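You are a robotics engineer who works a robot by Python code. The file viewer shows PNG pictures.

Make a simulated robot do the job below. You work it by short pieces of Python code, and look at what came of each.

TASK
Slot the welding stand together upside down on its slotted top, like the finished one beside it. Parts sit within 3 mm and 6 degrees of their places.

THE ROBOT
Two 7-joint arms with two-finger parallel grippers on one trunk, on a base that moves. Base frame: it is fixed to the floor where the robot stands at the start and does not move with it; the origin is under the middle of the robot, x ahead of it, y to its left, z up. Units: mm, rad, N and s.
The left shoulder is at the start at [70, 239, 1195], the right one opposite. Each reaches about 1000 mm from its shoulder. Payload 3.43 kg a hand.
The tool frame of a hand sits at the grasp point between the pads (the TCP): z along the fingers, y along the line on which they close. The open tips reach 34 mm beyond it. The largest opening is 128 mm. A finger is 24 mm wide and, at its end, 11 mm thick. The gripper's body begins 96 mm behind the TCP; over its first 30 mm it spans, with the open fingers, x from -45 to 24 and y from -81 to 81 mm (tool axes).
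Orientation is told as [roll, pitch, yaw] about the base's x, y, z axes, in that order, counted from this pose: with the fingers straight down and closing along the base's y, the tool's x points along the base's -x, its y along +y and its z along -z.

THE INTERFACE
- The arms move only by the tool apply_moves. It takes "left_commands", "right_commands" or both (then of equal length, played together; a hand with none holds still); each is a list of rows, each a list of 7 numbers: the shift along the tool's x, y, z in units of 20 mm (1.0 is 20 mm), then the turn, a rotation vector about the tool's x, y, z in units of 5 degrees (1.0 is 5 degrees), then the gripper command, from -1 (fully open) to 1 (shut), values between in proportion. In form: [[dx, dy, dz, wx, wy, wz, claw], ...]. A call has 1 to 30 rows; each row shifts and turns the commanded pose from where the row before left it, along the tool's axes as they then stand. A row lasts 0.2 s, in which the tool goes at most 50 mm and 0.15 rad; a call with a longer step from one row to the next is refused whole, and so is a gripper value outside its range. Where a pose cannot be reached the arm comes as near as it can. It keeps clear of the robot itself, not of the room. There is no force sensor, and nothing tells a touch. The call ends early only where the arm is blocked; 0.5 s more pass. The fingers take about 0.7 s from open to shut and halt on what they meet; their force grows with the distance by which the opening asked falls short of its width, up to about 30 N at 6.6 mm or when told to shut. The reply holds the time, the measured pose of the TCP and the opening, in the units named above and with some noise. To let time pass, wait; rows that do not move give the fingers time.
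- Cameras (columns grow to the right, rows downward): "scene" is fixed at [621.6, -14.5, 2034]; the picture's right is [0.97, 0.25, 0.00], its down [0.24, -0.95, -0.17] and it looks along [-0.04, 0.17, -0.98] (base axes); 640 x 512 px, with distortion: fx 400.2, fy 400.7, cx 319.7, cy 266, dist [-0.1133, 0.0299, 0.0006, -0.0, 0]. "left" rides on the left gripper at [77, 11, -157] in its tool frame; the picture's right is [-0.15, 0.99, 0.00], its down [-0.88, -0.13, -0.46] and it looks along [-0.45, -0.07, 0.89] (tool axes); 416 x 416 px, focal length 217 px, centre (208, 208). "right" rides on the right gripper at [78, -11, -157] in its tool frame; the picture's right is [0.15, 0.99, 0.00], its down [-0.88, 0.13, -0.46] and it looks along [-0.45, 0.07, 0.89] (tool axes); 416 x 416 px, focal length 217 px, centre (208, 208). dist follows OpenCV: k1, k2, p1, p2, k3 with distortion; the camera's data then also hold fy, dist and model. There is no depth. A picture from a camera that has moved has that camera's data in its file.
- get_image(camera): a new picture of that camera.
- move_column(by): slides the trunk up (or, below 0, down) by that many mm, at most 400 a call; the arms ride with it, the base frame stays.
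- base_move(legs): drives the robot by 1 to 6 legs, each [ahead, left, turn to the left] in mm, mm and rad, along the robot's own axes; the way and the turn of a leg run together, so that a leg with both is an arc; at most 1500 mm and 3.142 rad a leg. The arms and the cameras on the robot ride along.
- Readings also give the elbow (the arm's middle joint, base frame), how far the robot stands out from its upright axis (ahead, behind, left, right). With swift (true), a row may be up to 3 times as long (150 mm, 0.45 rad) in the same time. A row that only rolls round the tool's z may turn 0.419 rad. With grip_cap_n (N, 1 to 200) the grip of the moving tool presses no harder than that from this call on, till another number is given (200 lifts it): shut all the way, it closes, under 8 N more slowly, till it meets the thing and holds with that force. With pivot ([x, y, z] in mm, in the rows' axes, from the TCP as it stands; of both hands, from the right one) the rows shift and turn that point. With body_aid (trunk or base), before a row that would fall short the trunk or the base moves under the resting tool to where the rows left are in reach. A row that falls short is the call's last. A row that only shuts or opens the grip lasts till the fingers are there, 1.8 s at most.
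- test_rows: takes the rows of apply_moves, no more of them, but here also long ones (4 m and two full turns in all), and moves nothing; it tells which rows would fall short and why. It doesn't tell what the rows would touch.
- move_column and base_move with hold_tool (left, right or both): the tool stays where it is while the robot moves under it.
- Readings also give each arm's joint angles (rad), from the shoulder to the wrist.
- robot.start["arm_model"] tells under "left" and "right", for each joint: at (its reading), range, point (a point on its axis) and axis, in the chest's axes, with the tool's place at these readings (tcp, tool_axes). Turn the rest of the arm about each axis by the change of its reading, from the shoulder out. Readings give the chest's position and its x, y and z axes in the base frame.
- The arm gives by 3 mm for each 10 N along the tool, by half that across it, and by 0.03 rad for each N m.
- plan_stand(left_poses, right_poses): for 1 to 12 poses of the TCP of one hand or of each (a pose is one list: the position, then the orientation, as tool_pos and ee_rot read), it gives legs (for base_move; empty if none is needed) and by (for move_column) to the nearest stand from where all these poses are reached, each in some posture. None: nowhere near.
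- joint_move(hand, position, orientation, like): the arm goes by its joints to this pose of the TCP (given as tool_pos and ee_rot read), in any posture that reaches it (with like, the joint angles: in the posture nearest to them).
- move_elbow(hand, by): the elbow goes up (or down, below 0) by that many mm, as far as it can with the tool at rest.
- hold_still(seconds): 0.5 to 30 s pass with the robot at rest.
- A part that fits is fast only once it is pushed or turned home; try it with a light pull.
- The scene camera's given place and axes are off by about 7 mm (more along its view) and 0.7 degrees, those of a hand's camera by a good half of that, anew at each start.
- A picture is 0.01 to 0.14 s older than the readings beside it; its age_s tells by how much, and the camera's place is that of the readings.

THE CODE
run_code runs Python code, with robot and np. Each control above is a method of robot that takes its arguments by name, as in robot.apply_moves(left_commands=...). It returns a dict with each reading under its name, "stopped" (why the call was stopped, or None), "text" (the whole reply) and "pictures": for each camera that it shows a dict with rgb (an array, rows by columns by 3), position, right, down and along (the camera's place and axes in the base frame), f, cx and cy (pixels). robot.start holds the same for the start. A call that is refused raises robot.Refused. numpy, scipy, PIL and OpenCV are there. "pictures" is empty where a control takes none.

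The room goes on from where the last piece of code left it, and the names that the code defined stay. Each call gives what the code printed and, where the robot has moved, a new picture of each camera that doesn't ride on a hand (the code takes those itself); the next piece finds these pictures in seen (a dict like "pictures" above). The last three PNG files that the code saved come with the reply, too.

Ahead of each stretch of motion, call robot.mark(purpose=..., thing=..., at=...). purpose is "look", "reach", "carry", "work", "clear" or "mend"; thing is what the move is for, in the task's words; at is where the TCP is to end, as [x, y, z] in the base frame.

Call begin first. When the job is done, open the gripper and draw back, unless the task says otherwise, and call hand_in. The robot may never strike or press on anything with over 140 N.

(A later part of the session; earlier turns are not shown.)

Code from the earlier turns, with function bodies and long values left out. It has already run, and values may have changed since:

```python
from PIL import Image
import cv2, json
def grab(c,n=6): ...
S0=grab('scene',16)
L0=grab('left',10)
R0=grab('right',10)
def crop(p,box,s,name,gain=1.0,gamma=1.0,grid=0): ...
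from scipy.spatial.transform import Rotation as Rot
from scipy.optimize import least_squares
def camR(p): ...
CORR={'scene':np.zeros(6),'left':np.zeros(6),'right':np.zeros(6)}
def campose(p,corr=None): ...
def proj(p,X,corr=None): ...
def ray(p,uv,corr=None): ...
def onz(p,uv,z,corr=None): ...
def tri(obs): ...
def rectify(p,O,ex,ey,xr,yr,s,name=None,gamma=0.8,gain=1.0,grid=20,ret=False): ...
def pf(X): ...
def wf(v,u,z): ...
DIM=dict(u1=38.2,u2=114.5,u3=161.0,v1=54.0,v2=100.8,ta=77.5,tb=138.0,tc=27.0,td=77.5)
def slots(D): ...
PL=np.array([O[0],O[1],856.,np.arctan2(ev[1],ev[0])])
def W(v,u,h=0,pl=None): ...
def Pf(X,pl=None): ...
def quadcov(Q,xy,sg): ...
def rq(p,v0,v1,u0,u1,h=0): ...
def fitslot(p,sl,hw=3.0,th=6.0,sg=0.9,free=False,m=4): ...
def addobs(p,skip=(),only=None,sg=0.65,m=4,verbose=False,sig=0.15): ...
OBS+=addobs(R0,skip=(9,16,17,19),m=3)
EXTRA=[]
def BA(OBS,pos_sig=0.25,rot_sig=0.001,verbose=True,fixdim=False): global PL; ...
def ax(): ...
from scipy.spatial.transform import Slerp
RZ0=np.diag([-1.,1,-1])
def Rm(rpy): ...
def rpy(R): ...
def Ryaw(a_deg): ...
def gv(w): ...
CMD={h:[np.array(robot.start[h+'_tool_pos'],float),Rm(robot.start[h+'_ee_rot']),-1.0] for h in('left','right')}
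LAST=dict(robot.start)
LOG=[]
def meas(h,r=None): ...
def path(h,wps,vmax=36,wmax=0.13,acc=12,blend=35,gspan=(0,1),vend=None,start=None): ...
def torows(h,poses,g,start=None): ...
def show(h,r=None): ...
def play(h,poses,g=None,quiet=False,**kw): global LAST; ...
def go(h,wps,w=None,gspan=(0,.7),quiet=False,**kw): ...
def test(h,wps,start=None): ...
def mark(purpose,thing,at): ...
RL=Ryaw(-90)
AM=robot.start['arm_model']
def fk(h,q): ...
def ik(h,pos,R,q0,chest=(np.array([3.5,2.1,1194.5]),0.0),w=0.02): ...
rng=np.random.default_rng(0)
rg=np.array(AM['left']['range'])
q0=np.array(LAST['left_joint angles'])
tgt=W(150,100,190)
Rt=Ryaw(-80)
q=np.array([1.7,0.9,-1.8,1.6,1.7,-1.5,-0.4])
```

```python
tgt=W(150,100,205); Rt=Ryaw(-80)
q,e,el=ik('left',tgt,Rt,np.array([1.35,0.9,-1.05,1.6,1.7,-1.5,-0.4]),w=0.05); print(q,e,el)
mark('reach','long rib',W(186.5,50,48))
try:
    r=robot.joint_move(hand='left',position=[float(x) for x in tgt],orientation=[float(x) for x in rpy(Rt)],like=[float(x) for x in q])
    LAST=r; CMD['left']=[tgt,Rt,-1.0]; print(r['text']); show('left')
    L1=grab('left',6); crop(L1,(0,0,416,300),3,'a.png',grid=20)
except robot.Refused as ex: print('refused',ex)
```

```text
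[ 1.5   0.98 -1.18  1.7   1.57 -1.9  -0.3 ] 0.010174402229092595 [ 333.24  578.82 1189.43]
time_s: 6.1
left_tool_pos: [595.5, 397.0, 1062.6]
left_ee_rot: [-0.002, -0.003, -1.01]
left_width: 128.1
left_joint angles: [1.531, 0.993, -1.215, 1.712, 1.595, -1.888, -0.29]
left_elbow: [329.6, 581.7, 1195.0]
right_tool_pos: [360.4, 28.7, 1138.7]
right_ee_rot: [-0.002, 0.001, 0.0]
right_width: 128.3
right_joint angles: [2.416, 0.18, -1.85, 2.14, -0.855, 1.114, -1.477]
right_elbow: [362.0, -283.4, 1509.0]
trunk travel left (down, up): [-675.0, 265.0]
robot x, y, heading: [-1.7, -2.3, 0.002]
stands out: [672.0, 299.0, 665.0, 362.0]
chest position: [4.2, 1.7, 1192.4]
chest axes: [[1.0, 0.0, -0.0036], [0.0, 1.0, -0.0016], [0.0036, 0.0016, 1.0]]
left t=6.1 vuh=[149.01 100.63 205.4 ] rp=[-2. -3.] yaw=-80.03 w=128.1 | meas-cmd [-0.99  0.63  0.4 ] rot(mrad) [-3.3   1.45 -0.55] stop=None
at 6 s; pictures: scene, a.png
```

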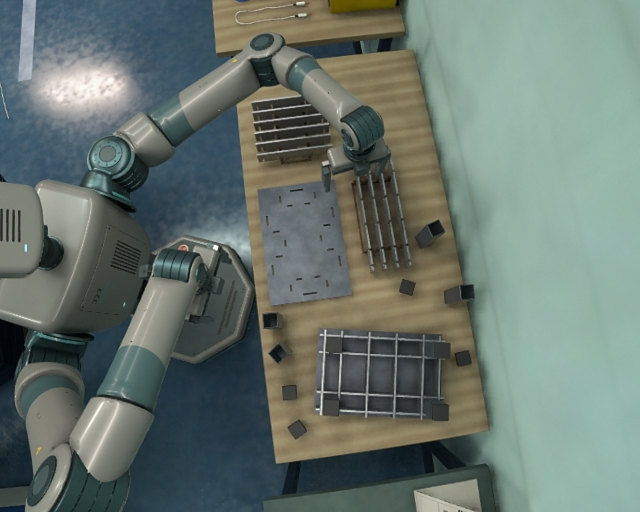

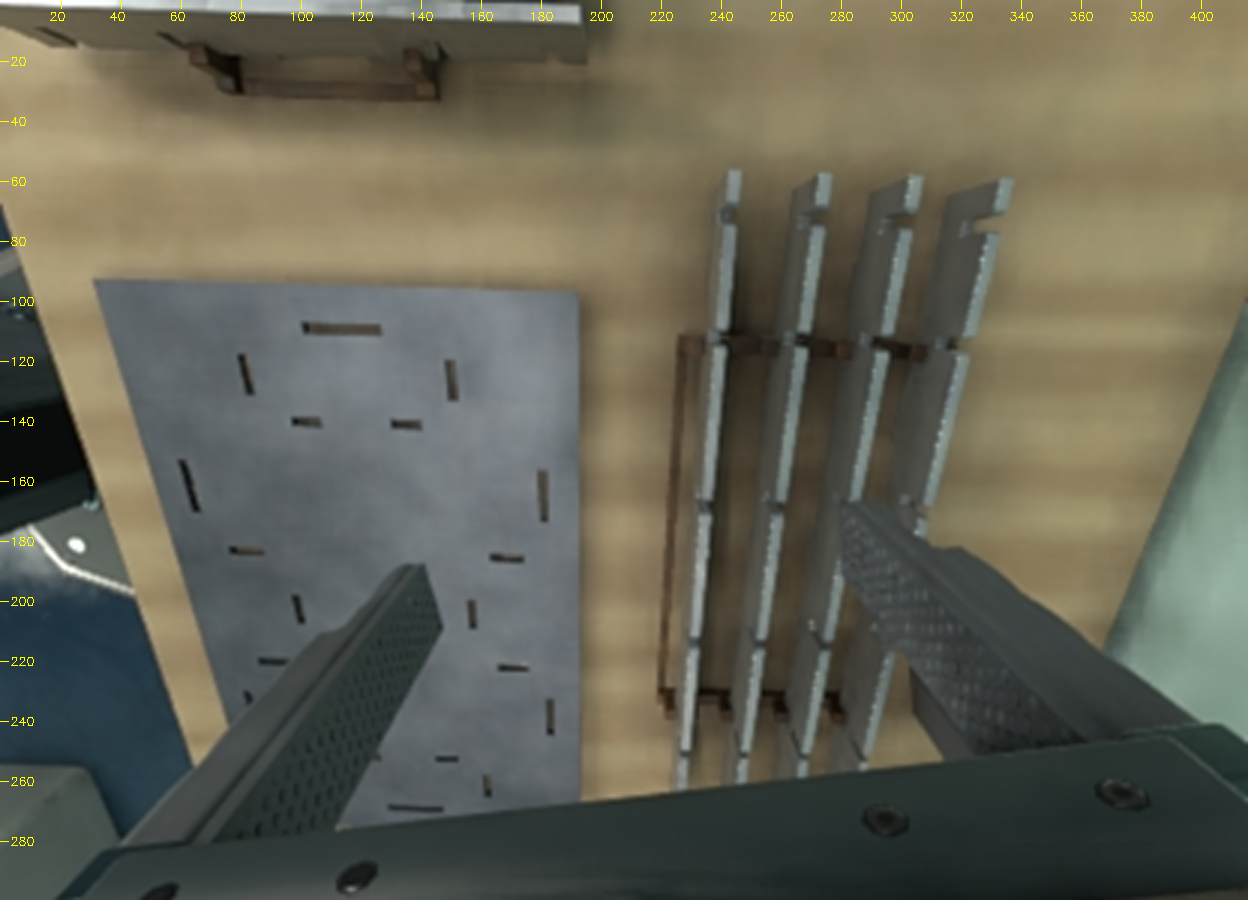

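```python
def overlay(p,polys,box,s,name,gamma=0.8,pts=(),grid=10,gain=1.0):
    c=crop(p,box,s,None,gamma=gamma,grid=grid,gain=gain)
    for Q in polys:
        uv=(proj(p,Q)-box[:2]+.5)*s-.5
        cv2.polylines(c,[np.round(uv*16).astype(np.int32)],True,(255,0,0),1,cv2.LINE_AA,4)
    for X in pts:
        uv=(proj(p,X)-box[:2]+.5)*s-.5; cv2.circle(c,tuple(int(x) for x in np.round(uv)),3,(0,255,255),1)
    if name: Image.fromarray(c).save(name)
    return c
def slotpolys(hw=2.5):
    out=[]
    for v,u,hl,k in slots(DIM):
        a,b=(hw,hl) if k else (hl,hw); out.append(W([v-a,v+a,v+a,v-a],[u-b,u-b,u+b,u+b],0))
    out.append(W([-120,120,120,-120],[-180,-180,180,180],0))
    return out
# nominal camera in tool
def camtool(h,p,r):
    t,R=meas(h,r); return R.T@(p['position']-t),R.T@camR(p)
for h,p,r in (('left',L0,robot.start),('left',L1,LAST),('right',R0,robot.start)): print(*camtool(h,p,r),sep='\n')
o=addobs(L1,skip=(1,3,4,5,2,13),m=3,verbose=True)
overlay(L1,slotpolys(),(20,80,220,290),6,'a.png')
crop(L1,(100,150,340,240),6,'b.png',gamma=0.7,grid=10);
```

```text
[  77.09    9.33 -157.89]
[[-0.14 -0.88 -0.45]
 [ 0.99 -0.13 -0.07]
 [ 0.   -0.46  0.89]]
[  76.24   11.61 -154.95]
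[[-0.14 -0.88 -0.45]
 [ 0.99 -0.13 -0.07]
 [-0.   -0.46  0.89]]
[  76.76  -10.   -159.22]
[[ 0.15 -0.88 -0.45]
 [ 0.99  0.13  0.07]
 [ 0.   -0.46  0.89]]
0 (0, np.float64(-160.47273232934228), 20, 0) [1.96 0.63] 3.52 [-69. -71. -72.]
6 (np.float64(77.32820220912026), np.float64(-37.985662313538526), 10, 0) [2.27 0.85] 5.12 [-117. -120. -123.]
7 (np.float64(-100.06698240709177), np.float64(76.15356575074101), 15, 1) [3.22 1.17] 3.76 [-92. -95. -97.]
8 (np.float64(-53.85308394106134), np.float64(137.5196677409901), 10, 1) [3.55 1.75] 3.32 [ -94. -100. -107.]
9 (np.float64(-53.85308394106134), 0, 10, 1) [2.79 0.96] 2.93 [-79. -83. -87.]
10 (0, np.float64(160.47273232934228), 20, 0) [3.52 1.63] 3.3 [-129. -132. -135.]
11 (np.float64(-27.139579850161002), np.float64(113.92171478932488), 8, 0) [3.31 1.47] 4.5 [-97. -99. -99.]
12 (np.float64(-77.32820220912026), np.float64(37.985662313538526), 10, 0) [3.13 0.9 ] 3.16 [-72. -77. -81.]
14 (np.float64(53.85308394106134), np.float64(-137.5196677409901), 10, 1) [2.15 0.7 ] 2.78 [-83. -87. -90.]
15 (np.float64(27.139579850161002), np.float64(113.92171478932488), 8, 0) [2.84 1.41] 4.26 [ -99. -102. -105.]
16 (np.float64(77.32820220912026), np.float64(37.985662313538526), 10, 0) [2.71 1.05] 4.87 [-122. -127. -132.]
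17 (np.float64(100.06698240709177), np.float64(76.15356575074101), 15, 1) [2.79 1.16] 3.4 [ -91.  -98. -106.]
18 (np.float64(53.85308394106134), np.float64(137.5196677409901), 10, 1) [3.03 1.77] 3.33 [-103. -111. -121.]
19 (np.float64(53.85308394106134), 0, 10, 1) [2.47 1.2 ] 2.77 [-86. -90. -94.]
at 6 s; pictures: a.png, b.png
```

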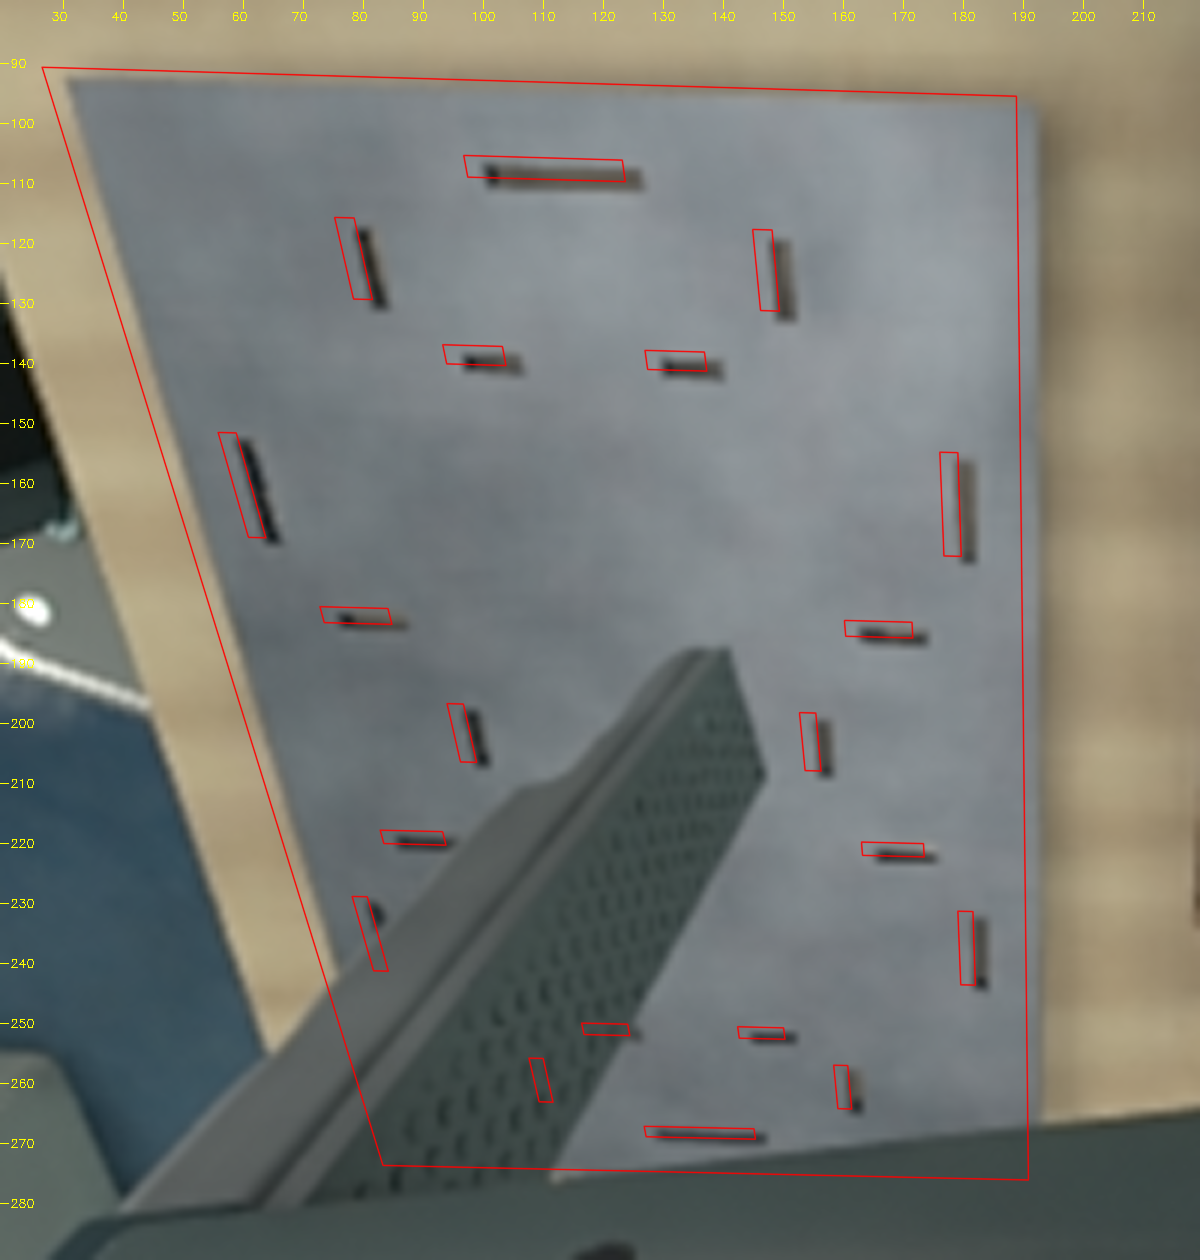

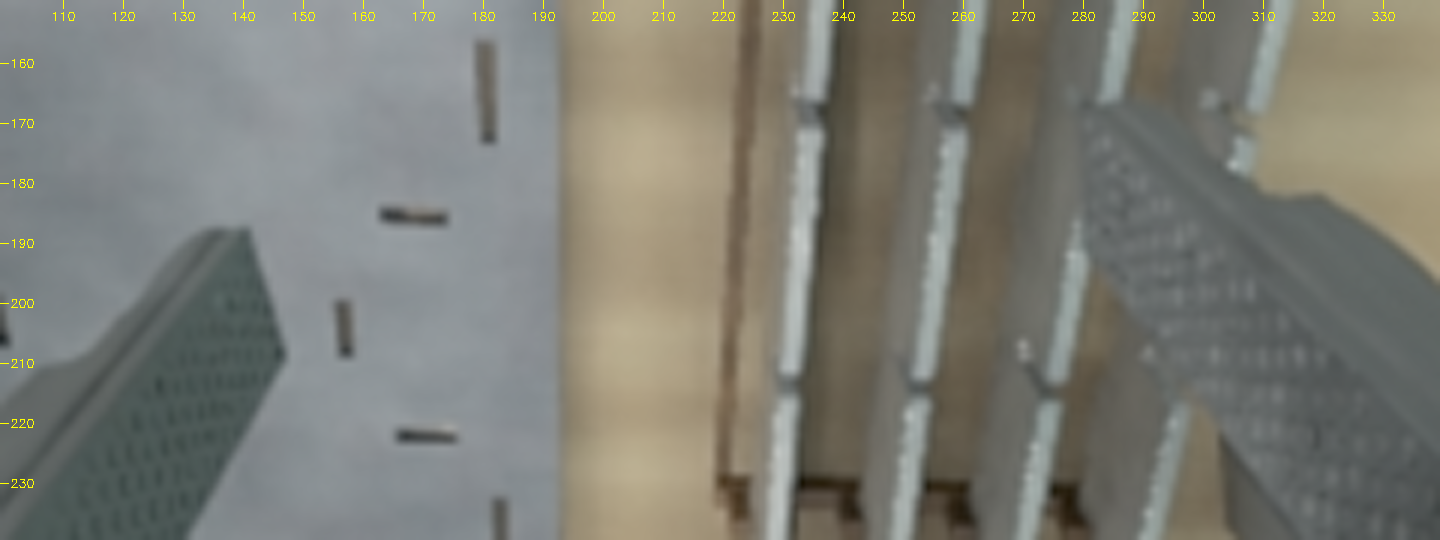

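```python
R1=grab('right',4)
np.set_printoptions(precision=4)
for h,p,r in (('left',L0,robot.start),('left',L1,LAST),('right',R0,robot.start),('right',R1,LAST)):
    a,b=camtool(h,p,r); print(h,p['position'],a,Rot.from_matrix(b).as_rotvec())
np.set_printoptions(precision=2)
print(R0['along'],R1['along'])
r=robot.hold_still(seconds=0.5); print(r['text'])
q=robot.get_image(camera='left')['pictures']['left']; print(q['position'],q['along']*1000,L1['position'],L1['along']*1000)
r=robot.hold_still(seconds=0.5); print(r['left_tool_pos'],r['left_ee_rot'],r['right_tool_pos'],r['right_ee_rot'])
q=robot.get_image(camera='left')['pictures']['left']; print(q['position'],q['along']*1000)
```

```text
left [ 370.   526.9 1256.9] [  77.0909    9.335  -157.8907] [-0.349  -0.406   1.6799]
left [ 564.8  468.3 1217.3] [  76.2428   11.614  -154.953 ] [-0.353  -0.4066  1.6804]
right [ 283.9   18.9 1298.1] [  76.7593  -10.     -159.2233] [-0.3893 -0.3381  1.3958]
right [ 284.    18.8 1298.1] [  76.5594  -10.2186 -159.3034] [-0.3894 -0.3367  1.3962]
[ 0.45  0.07 -0.89] [ 0.45  0.06 -0.89]
time_s: 6.6
left_tool_pos: [595.9, 396.9, 1062.3]
left_ee_rot: [-0.004, -0.003, -1.01]
left_width: 128.1
left_joint angles: [1.531, 0.991, -1.215, 1.71, 1.593, -1.888, -0.29]
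left_elbow: [329.6, 581.7, 1195.0]
right_tool_pos: [360.5, 28.7, 1138.6]
right_ee_rot: [-0.002, 0.001, 0.0]
right_width: 128.3
right_joint angles: [2.416, 0.18, -1.85, 2.14, -0.855, 1.114, -1.477]
right_elbow: [362.0, -283.4, 1509.0]
trunk travel left (down, up): [-675.0, 265.0]
robot x, y, heading: [-1.7, -2.3, 0.002]
stands out: [672.0, 299.0, 665.0, 362.0]
chest position: [4.3, 1.7, 1192.4]
chest axes: [[1.0, 0.0, -0.0036], [0.0, 1.0, -0.0016], [0.0036, 0.0016, 1.0]]
[ 565.2  468.3 1216.9] [ 185.3 -422.  -887.4] [ 564.8  468.3 1217.3] [ 185.6 -421.8 -887.4]
[595.8, 396.9, 1062.2] [-0.004, -0.003, -1.01] [360.5, 28.7, 1138.6] [-0.002, 0.001, 0.0]
[ 565.2  468.2 1216.9] [ 185.2 -422.  -887.4]
at 7 s; pictures: scene
```

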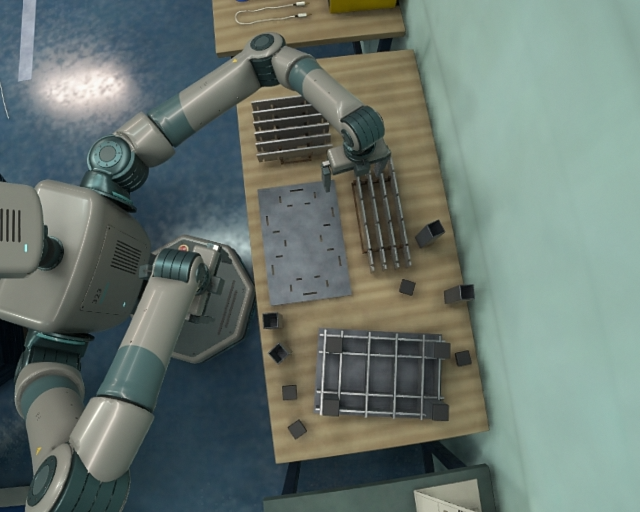

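```python
from scipy.ndimage import map_coordinates, gaussian_filter1d
L0['tool']=meas('left',robot.start); R0['tool']=meas('right',robot.start); L1['tool']=meas('left',LAST)
def samp(img,uv): return np.stack([map_coordinates(img[...,k],[uv[...,1],uv[...,0]],order=1,mode='nearest') for k in range(3)],-1)
def findedge(img,a,b,rng=3,n=None,pol=0,trim=0.08,wlen=1.5,mins=4):
    """subpixel edge points near the image segment a-b. pol: +1 brighter on the normal side (normal = left of a->b rotated (-dy,dx))"""
    a=np.asarray(a,float);b=np.asarray(b,float);L=np.linalg.norm(b-a); e=(b-a)/L; nn=np.array([-e[1],e[0]])
    n=n or max(2,int(L/4)); ds=np.arange(-rng-1,rng+1.01,.1); out=[]
    for t in np.linspace(trim,1-trim,n):
        c=a+(b-a)*t
        if c.min()<2 or c[0]>img.shape[1]-3 or c[1]>img.shape[0]-3: continue
        g=c+ds[:,None,None]*nn+np.linspace(-wlen,wlen,5)[None,:,None]*e
        pr=samp(img,g).mean(1); d=gaussian_filter1d(pr,5,axis=0,order=1,mode='nearest')*10
        s=np.linalg.norm(d,axis=1)/1.73 if pol==0 else pol*d.mean(1)
        s2=s.copy(); s2[:10]=-1; s2[-10:]=-1; i=s2.argmax()
        if i<=10 or i>=len(ds)-11 or s[i]<mins: continue
        w=np.clip(s[i-9:i+10]-0.6*s[i],0,None); out.append(c+nn*(ds[i-9:i+10]@w/w.sum()))
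    return np.array(out).reshape(-1,2)
def linedist(p2,a,b):
    e=(b-a)/np.linalg.norm(b-a); return (p2-a)@np.array([-e[1],e[0]])
NOM={'left':(np.array([77,11,-157.]),Rot.from_rotvec([-0.351,-0.4063,1.680]).as_matrix()),'right':(np.array([78,-11,-157.]),Rot.from_rotvec([-0.3893,-0.3374,1.396]).as_matrix())}
def toolpic(p,h=None):
    t,R=NOM[h or p['cam']]; q=dict(p); q.update(position=t,right=R[:,0],down=R[:,1],along=R[:,2]); return q
T1=toolpic(L1)
polys=[np.array([[12,s*64.05,34],[-12,s*64.05,34],[-12,s*64.05,-40],[12,s*64.05,-40]]) for s in(-1,1)]
keep=CORR['left'].copy(); CORR['left']=np.zeros(6)
a=overlay(T1,polys,(50,150,380,290),4,None,gamma=.7); b=overlay(toolpic(L0),polys,(50,150,380,290),4,None,gamma=.7)
CORR['left']=keep
Image.fromarray(np.vstack([a,b])).save('a.png')
```

```text
at 7 s; pictures: a.png
```

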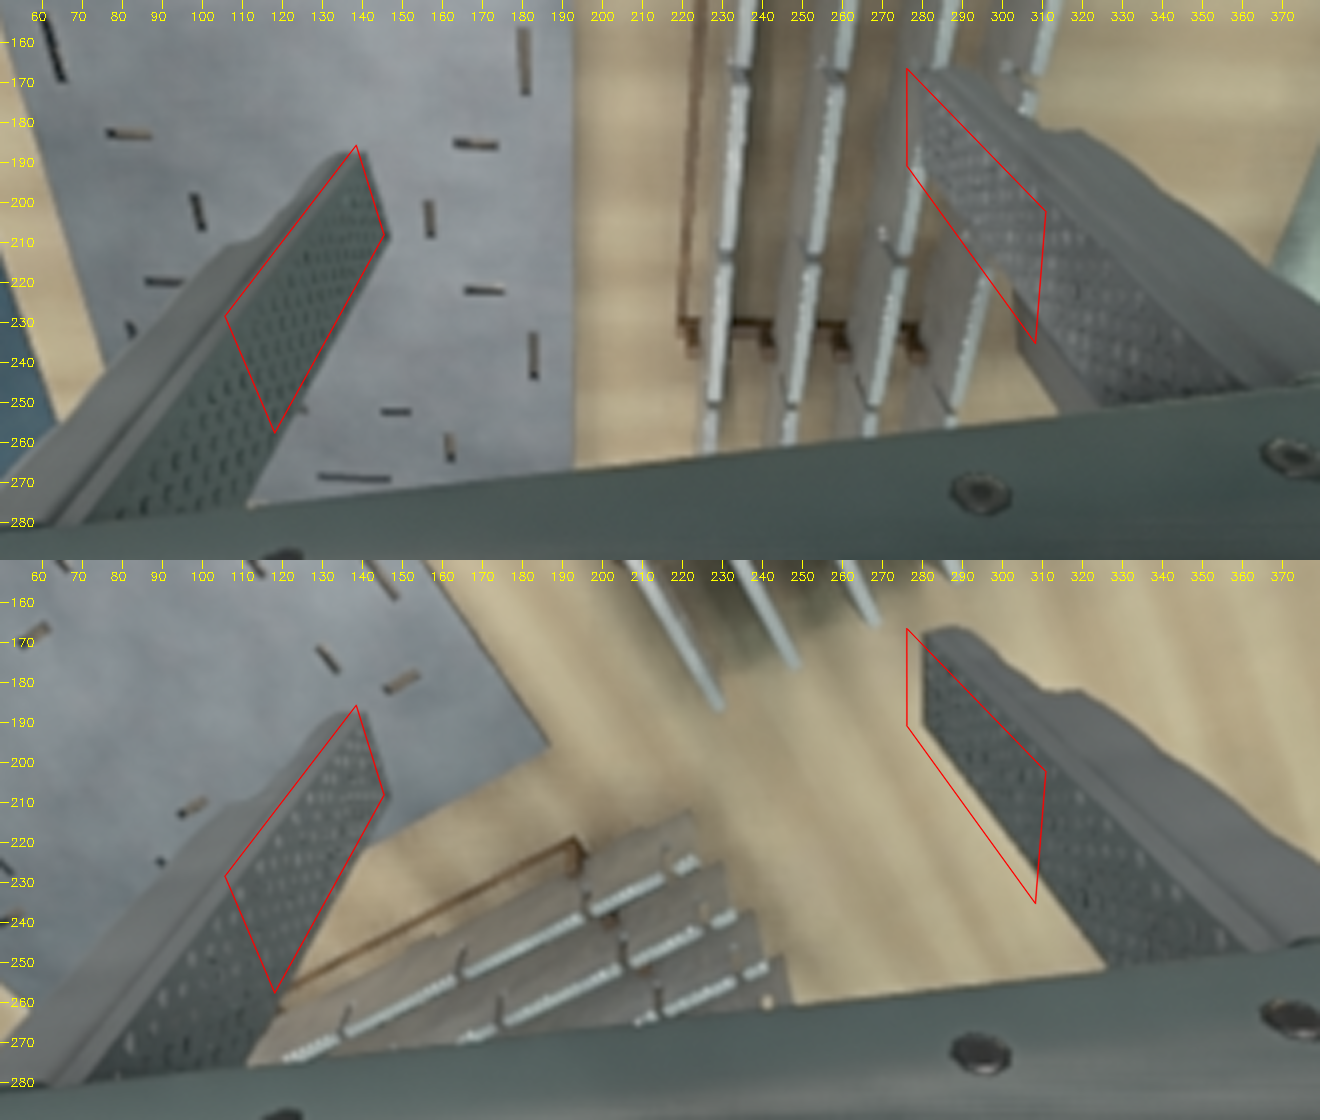

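```python
FE=[]  # (cam, kind, side, opening, points)
def fe(p,kind,s,w,a,b,**kw):
    pts=findedge(p['rgb'],a,b,**kw); FE.append((p['cam'],kind,s,w,pts)); 
    e=np.polyfit(*( (pts[:,1],pts[:,0]) ),1); print(kind,s,len(pts),np.std(np.polyval(e,pts[:,1])-pts[:,0]).round(2))
fe(L1,'tip',-1,128.1,(141.3,190),(146.7,207),rng=2,n=6)
fe(L1,'far',-1,128.1,(145.5,212),(113,272),rng=2)
fe(L0,'tip',1,128.1,(280,170),(280,188),rng=2,n=6)
fe(L0,'far',1,128.1,(282,193),(324,249),rng=2)
fe(L0,'body',0,128.1,(252,260.3),(322,252.5),rng=2)
fe(L1,'body',0,128.1,(114,275.5),(218,264),rng=2)
def fingres(C,fw=11.0,zt=34.0):
    r=[]
    for cam,kind,s,w,pts in FE:
        q=toolpic(dict(cam=cam,f=217.2,cx=208.,cy=208.)); y=s*w/2
        if kind=='body':
            t,d=ray(q,pts,C[cam]); a=np.arctan2(d[:,0],d[:,2]); r.append((a-a.mean())*217*0); continue
        seg={'tip':[[fw,y,zt],[-fw,y,zt]],'far':[[-fw,y,zt],[-fw,y,-40]],'near':[[fw,y,zt],[fw,y,-40]]}[kind]
        a,b=proj(q,np.array(seg,float),C[cam]); r.append(linedist(pts,a,b)/(0.25*np.sqrt(len(pts)/2)))
    B=[f[4] for f in FE if f[1]=='body' and f[0]=='left']
    if B:
        q=toolpic(dict(cam='left',f=217.2,cx=208.,cy=208.)); t,d=ray(q,np.vstack(B),C['left']); a=np.arctan2(d[:,0],d[:,2]); r.append((a-a.mean())*217/0.3)
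    return np.concatenate(r)
def f1(x): return np.r_[fingres({'left':x[:6]},x[6],x[7]),x[:6]/[2.5,2.5,3,.005,.005,.005],(x[6]-11.5)/.5,(x[7]-34)/.5]
r=least_squares(f1,np.r_[np.zeros(6),11.5,34],x_scale='jac'); print(r.x[:3],r.x[3:6]*1000,r.x[6:],r.fun.round(1))
OBS+=[o_ for o_ in o]
EXTRA[:]=[lambda pl,D,C: fingres(C,11.5,34)]
BA(OBS,pos_sig=0.7,rot_sig=0.0015);
```

```text
tip -1 6 0.06
far -1 16 0.06
tip 1 6 0.02
far 1 17 0.04
body 0 17 0.46
body 0 26 3.75
[-2.41 -0.1   2.38] [ 1.6  -1.19  0.1 ] [11.49 33.94] [ 0.2  0.3  0.1 -0.1  0.2  0.3 -0.4 -0.5 -0.3 -0.1 -0.3 -0.2 -0.2 -0.1 -0.2  0.1 -0.1  0.   0.   0.1  0.   0.2  0.3  0.4  0.3  0.1 -0.  -0.  -0.2 -0.1 -0.1
 -0.1 -0.2 -0.2 -0.1 -0.1 -0.2 -0.2 -0.2 -0.1 -0.  -0.  -0.  -0.  -0.  -0.   0.  -0.  -0.   0.  -0.  -0.   0.   0.   0.  -0.   0.   0.   0.   0.  -0.   0.
 -0.  -0.  -0.  -0.  -0.   0.   0.  -0.  -0.  -0.   0.  -0.  -0.   0.  -0.   0.  -0.  -0.  -0.  -0.  -0.  -0.  -0.  -0.  -0.  -0.  -0.1  0.1 -0.  -0.3  0.1
 -0.3  0.   0.1  0.1  0.2 -0.3  0.3  0.2  0.1  0.3  0.   0.2 -0.2 -0.4 -0.1 -0.1 -0.3  0.1  6.6 -0.6 -0.1 -0.4  0.1 -0.4 -0.3  0.  -0.3  0.1 -0.2 -0.3 -0.1
 -0.5 -0.4 -0.6 -0.6 -0.5 -0.9 -0.5 -1.  -0.   0.8  0.3 -0.2  0.  -0.  -0.1]
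PL [497.38 243.69 851.8 ] 22.121 sd [0.73 0.96 1.52] 0.096
{'u1': np.float64(38.04), 'u2': np.float64(113.91), 'u3': np.float64(160.48), 'v1': np.float64(53.86), 'v2': np.float64(100.16), 'ta': np.float64(76.21), 'tb': np.float64(137.41), 'tc': np.float64(27.07), 'td': np.float64(77.34)}
scene [0.17 3.28 8.41] [-2.09 -4.73 -2.43] sd [3.3  3.37 3.24] [2.81 2.77 1.87]
left [-1.8   0.87  2.29] [ 7.91 -4.39  0.39] sd [0.38 0.33 0.32] [1.66 1.81 0.88]
right [-3.74 -1.88  6.6 ] [ 0.67 -2.59 -0.74] sd [1.68 1.53 1.32] [2.41 2.21 2.01]
scene 20 rms 0.19 max 0.53 16
left 16 rms 0.36 max 1.04 12
right 16 rms 0.34 max 1.68 5
left 14 rms 0.09 max 0.2 19
pose noise [[ 0.1   0.16  0.13  0.64 -0.17  0.66]
 [-0.29 -0.15  0.36  0.09 -0.36 -0.1 ]
 [-0.17 -0.11 -0.65  0.57 -0.63 -0.5 ]]
at 7 s; pictures: none, as the robot has not moved
```

```python
FE[:]=[f for f in FE if f[1]!='body']
fe(L0,'body',0,128.1,(252,260.3),(322,252.5),rng=1.5); fe(L1,'body',0,128.1,(122,274.8),(188,267.3),rng=1.5)
def addobs2(p,skip=(),m=3,sg=0.6,sig=0.12,maxsh=1.6,verbose=False,only=None):
    out=[]
    for i,sl in enumerate(slots(DIM)):
        if i in skip or (only is not None and i not in only): continue
        o=fitslot(p,sl,hw=2.5,th=4.5,sg=sg,m=m)
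        if o is None: continue
        if verbose: print(i,np.round(sl,0),o[1],round(o[2],2),o[3][3].round())
        if np.abs(o[1]).max()<maxsh: out.append((p,i,o[0],sig))
    return out
OBS=addobs2(S0,sig=0.15)+addobs2(L0,skip=(6,13,16,17),verbose=True,sig=.2)+addobs2(R0,skip=(9,16,17,19),sig=.25)+addobs2(L1,skip=(1,3,4,5,2,13))
BA(OBS,pos_sig=0.7,rot_sig=0.0015);
ev,eu,ez=ax()
for p in (L1,):
  for i in (7,8,10,11,15,17,18): print(fitslot(p,slots(DIM)[i],free=True,th=4.5)[1])
ims=[rectify(p,W(0,0,52),ev,eu,(160,320),(-140,240),3) for p in (S0,L0,L1)]
Image.fromarray(np.hstack(ims)).save('a.png')
crop(L1,(215,45,345,180),9,'b.png',grid=10);
```

```text
body 0 17 0.46
body 0 16 0.65
0 [   0. -160.   20.    0.] [-0.14  0.12] 2.36 [-54. -57. -58.]
1 [ -27. -114.    8.    0.] [0.15 0.26] 1.82 [-69. -72. -74.]
2 [-77. -38.  10.   0.] [-0.72  0.64] 4.25 [-27. -29. -29.]
3 [-100.  -76.   15.    1.] [0.11 0.08] 3.58 [-77. -84. -89.]
4 [ -54. -137.   10.    1.] [-1.72  1.28] 5.63 [0. 2. 4.]
5 [  27. -114.    8.    0.] [0.01 0.09] 1.63 [-58. -61. -63.]
7 [-100.   76.   15.    1.] [-0.13  0.12] 4.19 [ -97. -104. -110.]
8 [-54. 137.  10.   1.] [0.   0.06] 2.83 [-116. -122. -128.]
9 [-54.   0.  10.   1.] [0.03 0.14] 3.27 [ -95. -100. -103.]
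10 [  0. 160.  20.   0.] [-0.01  0.03] 5.95 [-105. -114. -122.]
11 [-27. 114.   8.   0.] [-0.63  0.4 ] 4.6 [-30. -31. -32.]
12 [-77.  38.  10.   0.] [-1.04  0.58] 5.23 [-14. -14. -13.]
14 [  54. -137.   10.    1.] [-1.44  1.47] 4.15 [3. 5. 6.]
15 [ 27. 114.   8.   0.] [-0.62  0.57] 3.45 [-12. -12. -11.]
18 [ 54. 137.  10.   1.] [-0.1   0.03] 2.8 [ -82.  -92. -100.]
19 [54.  0. 10.  1.] [0.04 0.02] 2.47 [-79. -84. -88.]
PL [497.17 243.31 852.41] 21.997 sd [0.75 0.97 1.55] 0.098
{'u1': np.float64(38.34), 'u2': np.float64(113.76), 'u3': np.float64(160.5), 'v1': np.float64(53.84), 'v2': np.float64(100.16), 'ta': np.float64(76.31), 'tb': np.float64(137.51), 'tc': np.float64(26.97), 'td': np.float64(77.18)}
scene [0.36 2.22 7.8 ] [-3.1  -5.33  0.07] sd [3.38 3.43 3.35] [2.87 2.85 1.96]
left [-1.48  0.69  2.33] [ 6.83 -5.86  1.53] sd [0.39 0.34 0.32] [1.73 1.84 0.91]
right [-3.11 -1.22  5.47] [ 1.85 -4.45 -0.38] sd [1.76 1.65 1.46] [2.74 2.59 2.15]
scene 20 rms 0.16 max 0.41 16
left 15 rms 0.43 max 1.27 14
right 15 rms 0.12 max 0.25 1
left 14 rms 0.17 max 0.69 6
pose noise [[ 0.14  0.02  0.1   0.43 -0.22  0.78]
 [-0.24 -0.1   0.3   0.26 -0.63 -0.05]
 [-0.12  0.03 -0.52  0.52 -0.86 -1.15]]
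[ 0.34  0.14  2.02 14.94  0.6 ]
[0.44 0.4  2.07 9.98 0.67]
[ 0.69  0.11  2.48 19.94  0.63]
[ 0.44 -0.06  2.14  7.68  0.67]
[ 0.42 -0.13  2.08  8.06  0.68]
[ 0.34  0.1   2.63 15.11  0.5 ]
[0.43 0.3  2.52 9.9  0.61]
at 7 s; pictures: a.png, b.png
```

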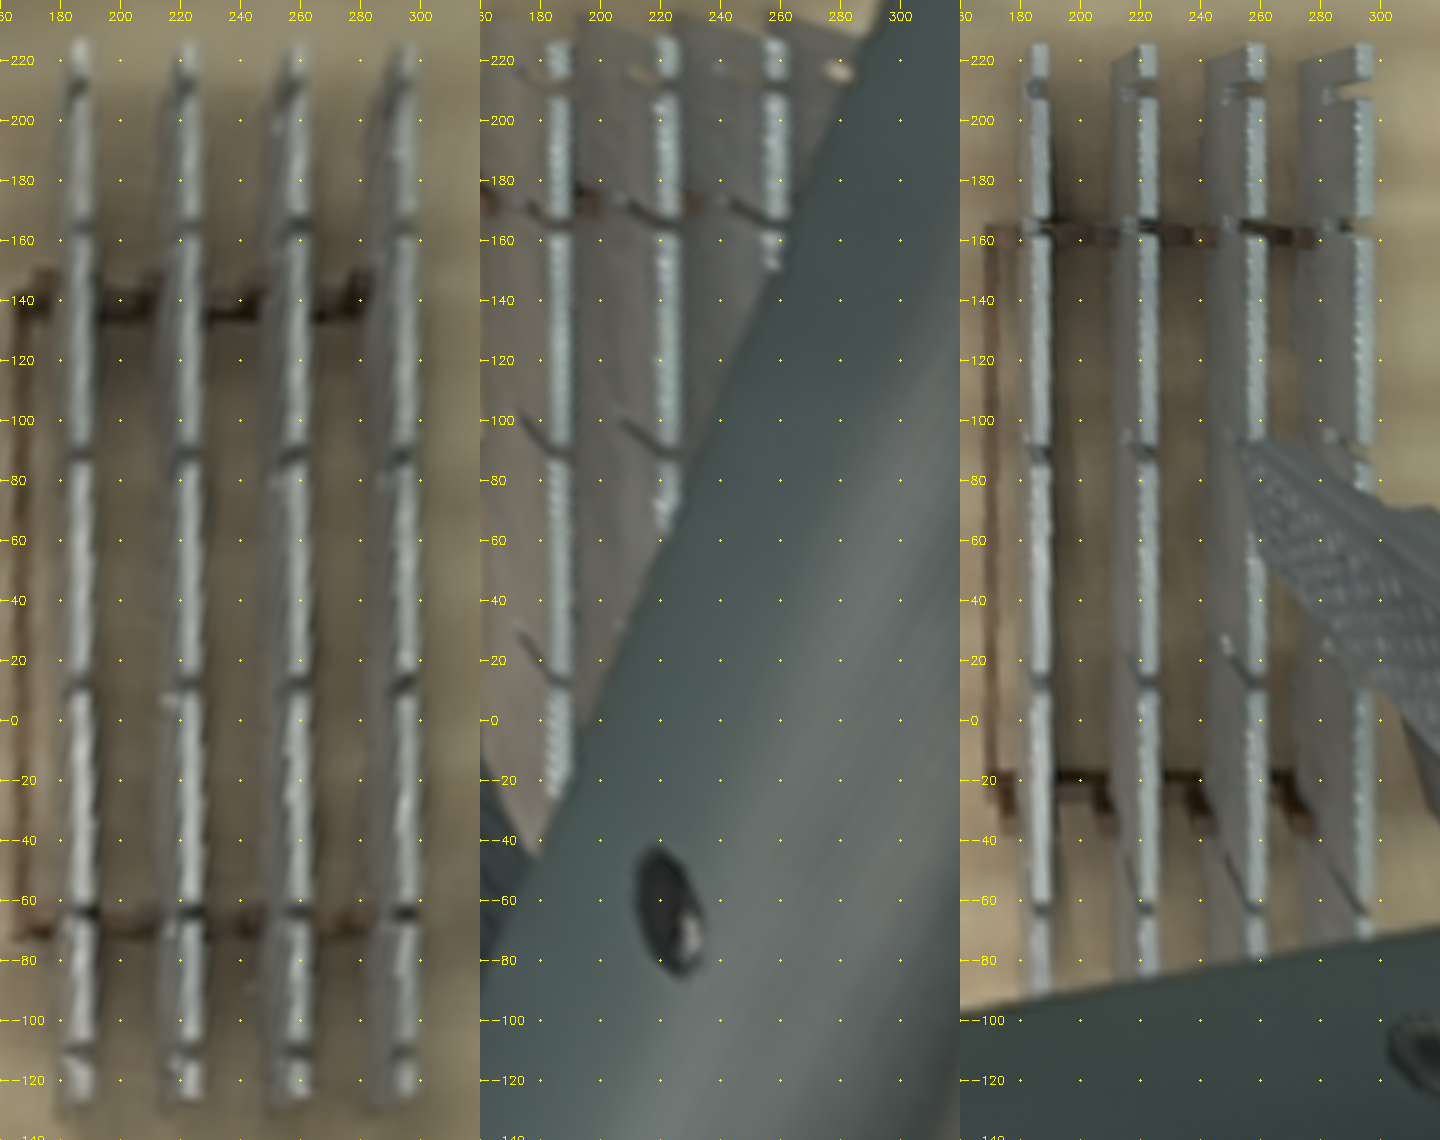

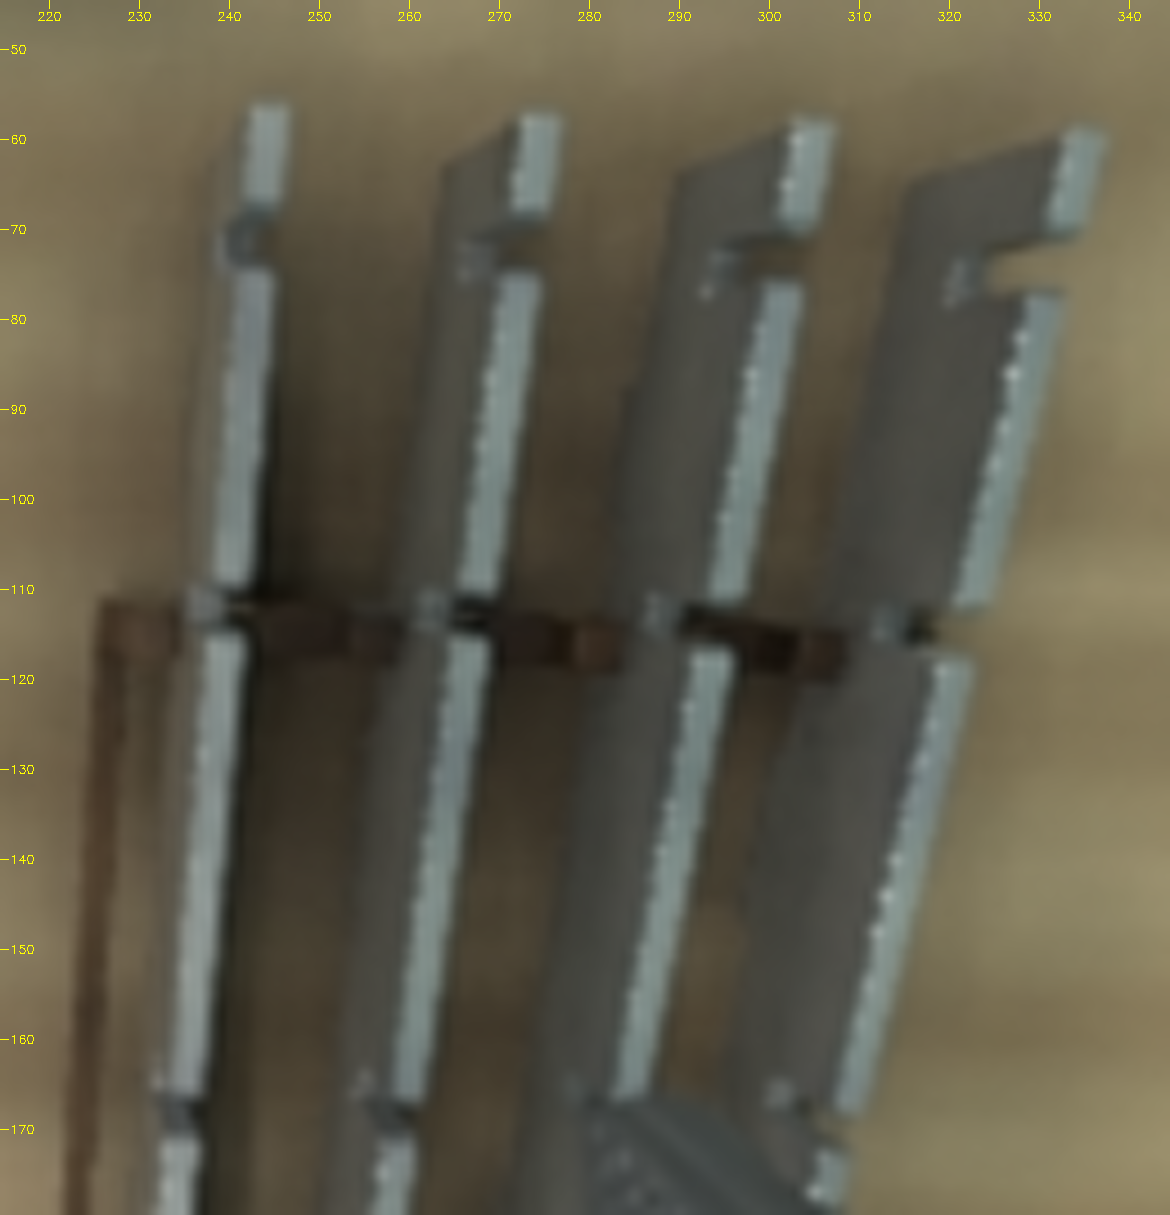

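```python
def fitslot(p,sl,hw=2.5,th=4.5,sg=0.6,free=False,m=3,R=2.0):
    v,u,hl,k=sl; a,b=(hw,hl) if k else (hl,hw)
    Q=rq(p,v-a,v+a,u-b,u+b)
    if Q.min()<3 or Q[:,0].max()>p['rgb'].shape[1]-4 or Q[:,1].max()>p['rgb'].shape[0]-4: return None
    x0,y0=np.maximum(np.floor(Q.min(0)-m-1).astype(int),0); x1,y1=np.ceil(Q.max(0)+m+1).astype(int)
    x1=min(x1,p['rgb'].shape[1]-1); y1=min(y1,p['rgb'].shape[0]-1)
    X,Y=np.meshgrid(np.arange(x0,x1+1),np.arange(y0,y1+1)); xy=np.c_[X.ravel(),Y.ravel()].astype(float)
    keep=np.array([cv2.pointPolygonTest(Q.astype(np.float32),(float(x),float(y)),True)>-m for x,y in xy]); xy=xy[keep]
    I=p['rgb'][xy[:,1].astype(int),xy[:,0].astype(int)]
    C=Pf(campose(p)[0]); c0=Q.mean(0); bg=np.percentile(I,75,axis=0)
    dv=(C[0]-v)*th/(C[2]+th); du=(C[1]-u)*th/(C[2]+th)
    def quads(hw_,hl_):
        a,b=(hw_,hl_) if k else (hl_,hw_)
        lo=[max(v-a,v-a+dv),max(u-b,u-b+du)]; hi=[min(v+a,v+a+dv),min(u+b,u+b+du)]
        return rq(p,v-a,v+a,u-b,u+b),(rq(p,lo[0],hi[0],lo[1],hi[1]) if hi[0]-lo[0]>.3 and hi[1]-lo[1]>.3 else None)
    Q0=quads(hw,hl)
    def res(x):
        Qt,Qf=quads(x[2],x[3]) if free else Q0; sg_=x[4] if free else sg
        B=[np.ones(len(xy)),(xy[:,0]-c0[0])/10,(xy[:,1]-c0[1])/10,quadcov(Qt+x[:2],xy,sg_)]
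        if Qf is not None: B.append(quadcov(Qf+x[:2],xy,sg_))
        B=np.array(B).T; pr=np.zeros((1,B.shape[1])); pr[0,3]=0.5
        B=np.vstack([B,pr]); J=np.vstack([I,-0.72*bg*0.5])
        co=np.linalg.lstsq(B,J,rcond=None)[0]; res.co=co
        return (B@co-J).ravel()
    G=np.arange(-R,R+.01,0.5); best=min(((res(np.array([dx,dy,hw,hl,sg]))**2).sum(),dx,dy) for dx in G for dy in G)
    r=least_squares(res,list(best[1:])+([hw,hl,sg] if free else []),max_nfev=30); res(r.x)
    return proj(p,W(v,u))+r.x[:2],r.x,np.sqrt(np.mean(r.fun**2)),res.co
OBS=addobs2(S0,sig=0.15)+addobs2(L0,skip=(6,13,16,17),sig=.15)+addobs2(R0,skip=(9,16,17,19),sig=.2)+addobs2(L1,skip=(1,3,4,5,2,13))
BA(OBS,pos_sig=0.7,rot_sig=0.0015); ev,eu,ez=ax()
def toolcam(p):
    t,R=NOM[p['cam']]; Rt=camR(p)@R.T; return p['position']-Rt@t,Rt
t,d=ray(toolpic(L0),[(320,182),(311,182),(290,166),(350,203)])
print('finger outer',t+d*((11.5-t[0])/d[:,:1]))
for p in (L0,L1): print(Pf(toolcam(p)[0]),rpy(toolcam(p)[1])*1000,Pf(p['tool'][0]),rpy(p['tool'][1])*1000)
def ribtop(p,v,h,us,rng=2.5,along='u',hw=2.6):
    """centre line of a bright rib top: returns plate-frame points"""
    out=[]
    for u in us:
        f=(lambda a,b:W(a,b,h)) if along=='u' else (lambda a,b:W(b,a,h))
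        ds=np.arange(-hw-rng-2,hw+rng+2,.1); g=f((v+ds)[:,None],u+np.linspace(-3,3,7)[None,:])
        pr=samp(p['rgb'],proj(p,g)).mean(1)[:,2]; d=gaussian_filter1d(pr,4,order=1)
        n=len(ds)//2; i=d[:n+8].argmax(); j=n-8+d[n-8:].argmin()
        def cen(i,s):
            a,b=max(i-10,0),i+11; w=np.clip(s*d[a:b]-.6*s*d[i],0,None); return ds[a:b]@w/w.sum()
        a,b=cen(i,1),cen(j,-1); out.append((u,v+(a+b)/2,b-a))
    return np.array(out)
for v in (186.5,222.5,258.5,294.5): print(ribtop(L1,v,52,[190,140,110,-10,-40]).T)
```

```text
PL [497.56 242.87 851.04] 22.046 sd [0.72 0.96 1.51] 0.094
{'u1': np.float64(38.25), 'u2': np.float64(114.29), 'u3': np.float64(160.95), 'v1': np.float64(53.95), 'v2': np.float64(100.44), 'ta': np.float64(76.38), 'tb': np.float64(137.64), 'tc': np.float64(26.99), 'td': np.float64(77.37)}
scene [-1.39 -0.37 10.53] [-6.07 -3.61 -1.06] sd [3.36 3.4  3.28] [2.85 2.82 1.88]
left [-1.64  0.66  2.32] [ 6.52 -5.06  1.42] sd [0.36 0.32 0.32] [1.57 1.73 0.9 ]
right [-3.88 -1.59  5.61] [ 1.11 -4.44 -1.5 ] sd [1.71 1.58 1.37] [2.57 2.4  2.04]
scene 20 rms 0.09 max 0.23 9
left 16 rms 0.07 max 0.26 0
right 16 rms 0.1 max 0.23 3
left 14 rms 0.1 max 0.26 0
pose noise [[ 0.1   0.06  0.    0.33 -0.61  0.82]
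 [-0.3  -0.12  0.31  0.16 -0.62 -0.21]
 [-0.01  0.   -0.45  0.6  -0.13 -0.86]]
finger outer [[ 11.5   79.18 -10.09]
 [ 11.5   73.85  -7.95]
 [ 11.5   72.71  33.46]
 [ 11.5   80.2  -44.64]]
[ 55.44 272.2  248.74] [-0.01  1.54  1.07] [ 56.43 273.77 247.96] [1. 0. 1.]
[149.54 105.25 209.62] [   -0.98    -4.49 -1010.35] [148.63 106.1  211.56] [   -2.    -3. -1010.]
[[190.   140.   110.   -10.   -40.  ]
 [186.96 187.24 187.17 187.11 187.47]
 [  5.47   5.28   5.38   5.43   5.33]]
[[190.   140.   110.   -10.   -40.  ]
 [223.18 223.26 223.32 223.24 223.21]
 [  5.61   5.62   5.54   6.13   5.41]]
[[190.   140.   110.   -10.   -40.  ]
 [259.5  259.52 259.44 259.47 259.56]
 [  5.55   5.67   5.59   5.98   5.37]]
[[190.   140.   110.   -10.   -40.  ]
 [295.74 295.56 295.78 295.58 295.92]
 [  5.36   5.51   5.23   5.81   5.34]]
at 7 s; pictures: none, as the robot has not moved
```

```python
BIAS={'left':[np.zeros(3),np.zeros(3)],'right':[np.zeros(3),np.zeros(3)]}
def snap(h,n=4):
    p=grab(h,n); p['tool']=meas(h); p['cmd']=(CMD[h][0].copy(),CMD[h][1].copy()); p['w']=LAST[h+'_width']; return p
def setbias(p):
    t,R=toolcam(p); h=p['cam']; BIAS[h]=[t-p['cmd'][0],Rot.from_matrix(R@p['cmd'][1].T).as_rotvec()]
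    print('cam tcp',Pf(t),'rot',np.array(ax())@Rot.from_matrix(R@Ryaw(np.round(np.degrees(rpy(R)[2]-PL[3])/90)*90).T).as_rotvec()*1000,'bias',np.array(ax())@BIAS[h][0],np.array(ax())@BIAS[h][1]*1000)
def T(h,v,u,z,yaw):
    R=Ryaw(yaw) if np.isscalar(yaw) else yaw
    return (W(v,u,z)-BIAS[h][0],Rot.from_rotvec(-BIAS[h][1]).as_matrix()@R)
L1['cmd']=(CMD['left'][0].copy(),CMD['left'][1].copy()); setbias(L1)
mark('reach','long rib',W(187.2,50.5,47))
go('left',[T('left',187.2,50.5,125,-90),T('left',187.2,50.5,47,-90)],w=20,gspan=(0,.5),blend=25,vend=7)
L2=snap('left'); setbias(L2)
overlay(L2,slotpolys(),(0,0,416,300),3,'a.png',grid=20);
```

```text
cam tcp [149.54 105.25 209.62] rot [ -4.56   0.58 175.66] bias [-0.09 -0.22 -1.54] [-4.59  0.18 -0.91]
left t=9.4 vuh=[185.48  51.36  48.46] rp=[ 2. -0.] yaw=-89.94 w=20.0 | meas-cmd [-1.8   0.64 -0.08] rot(mrad) [-4.59 -1.83  0.11] stop=None
cam tcp [185.84  49.94  47.19] rot [ 3.34 -1.6   1.66] bias [-1.44 -0.78 -1.36] [-1.25 -1.42  0.75]
at 9 s; pictures: scene, a.png
```

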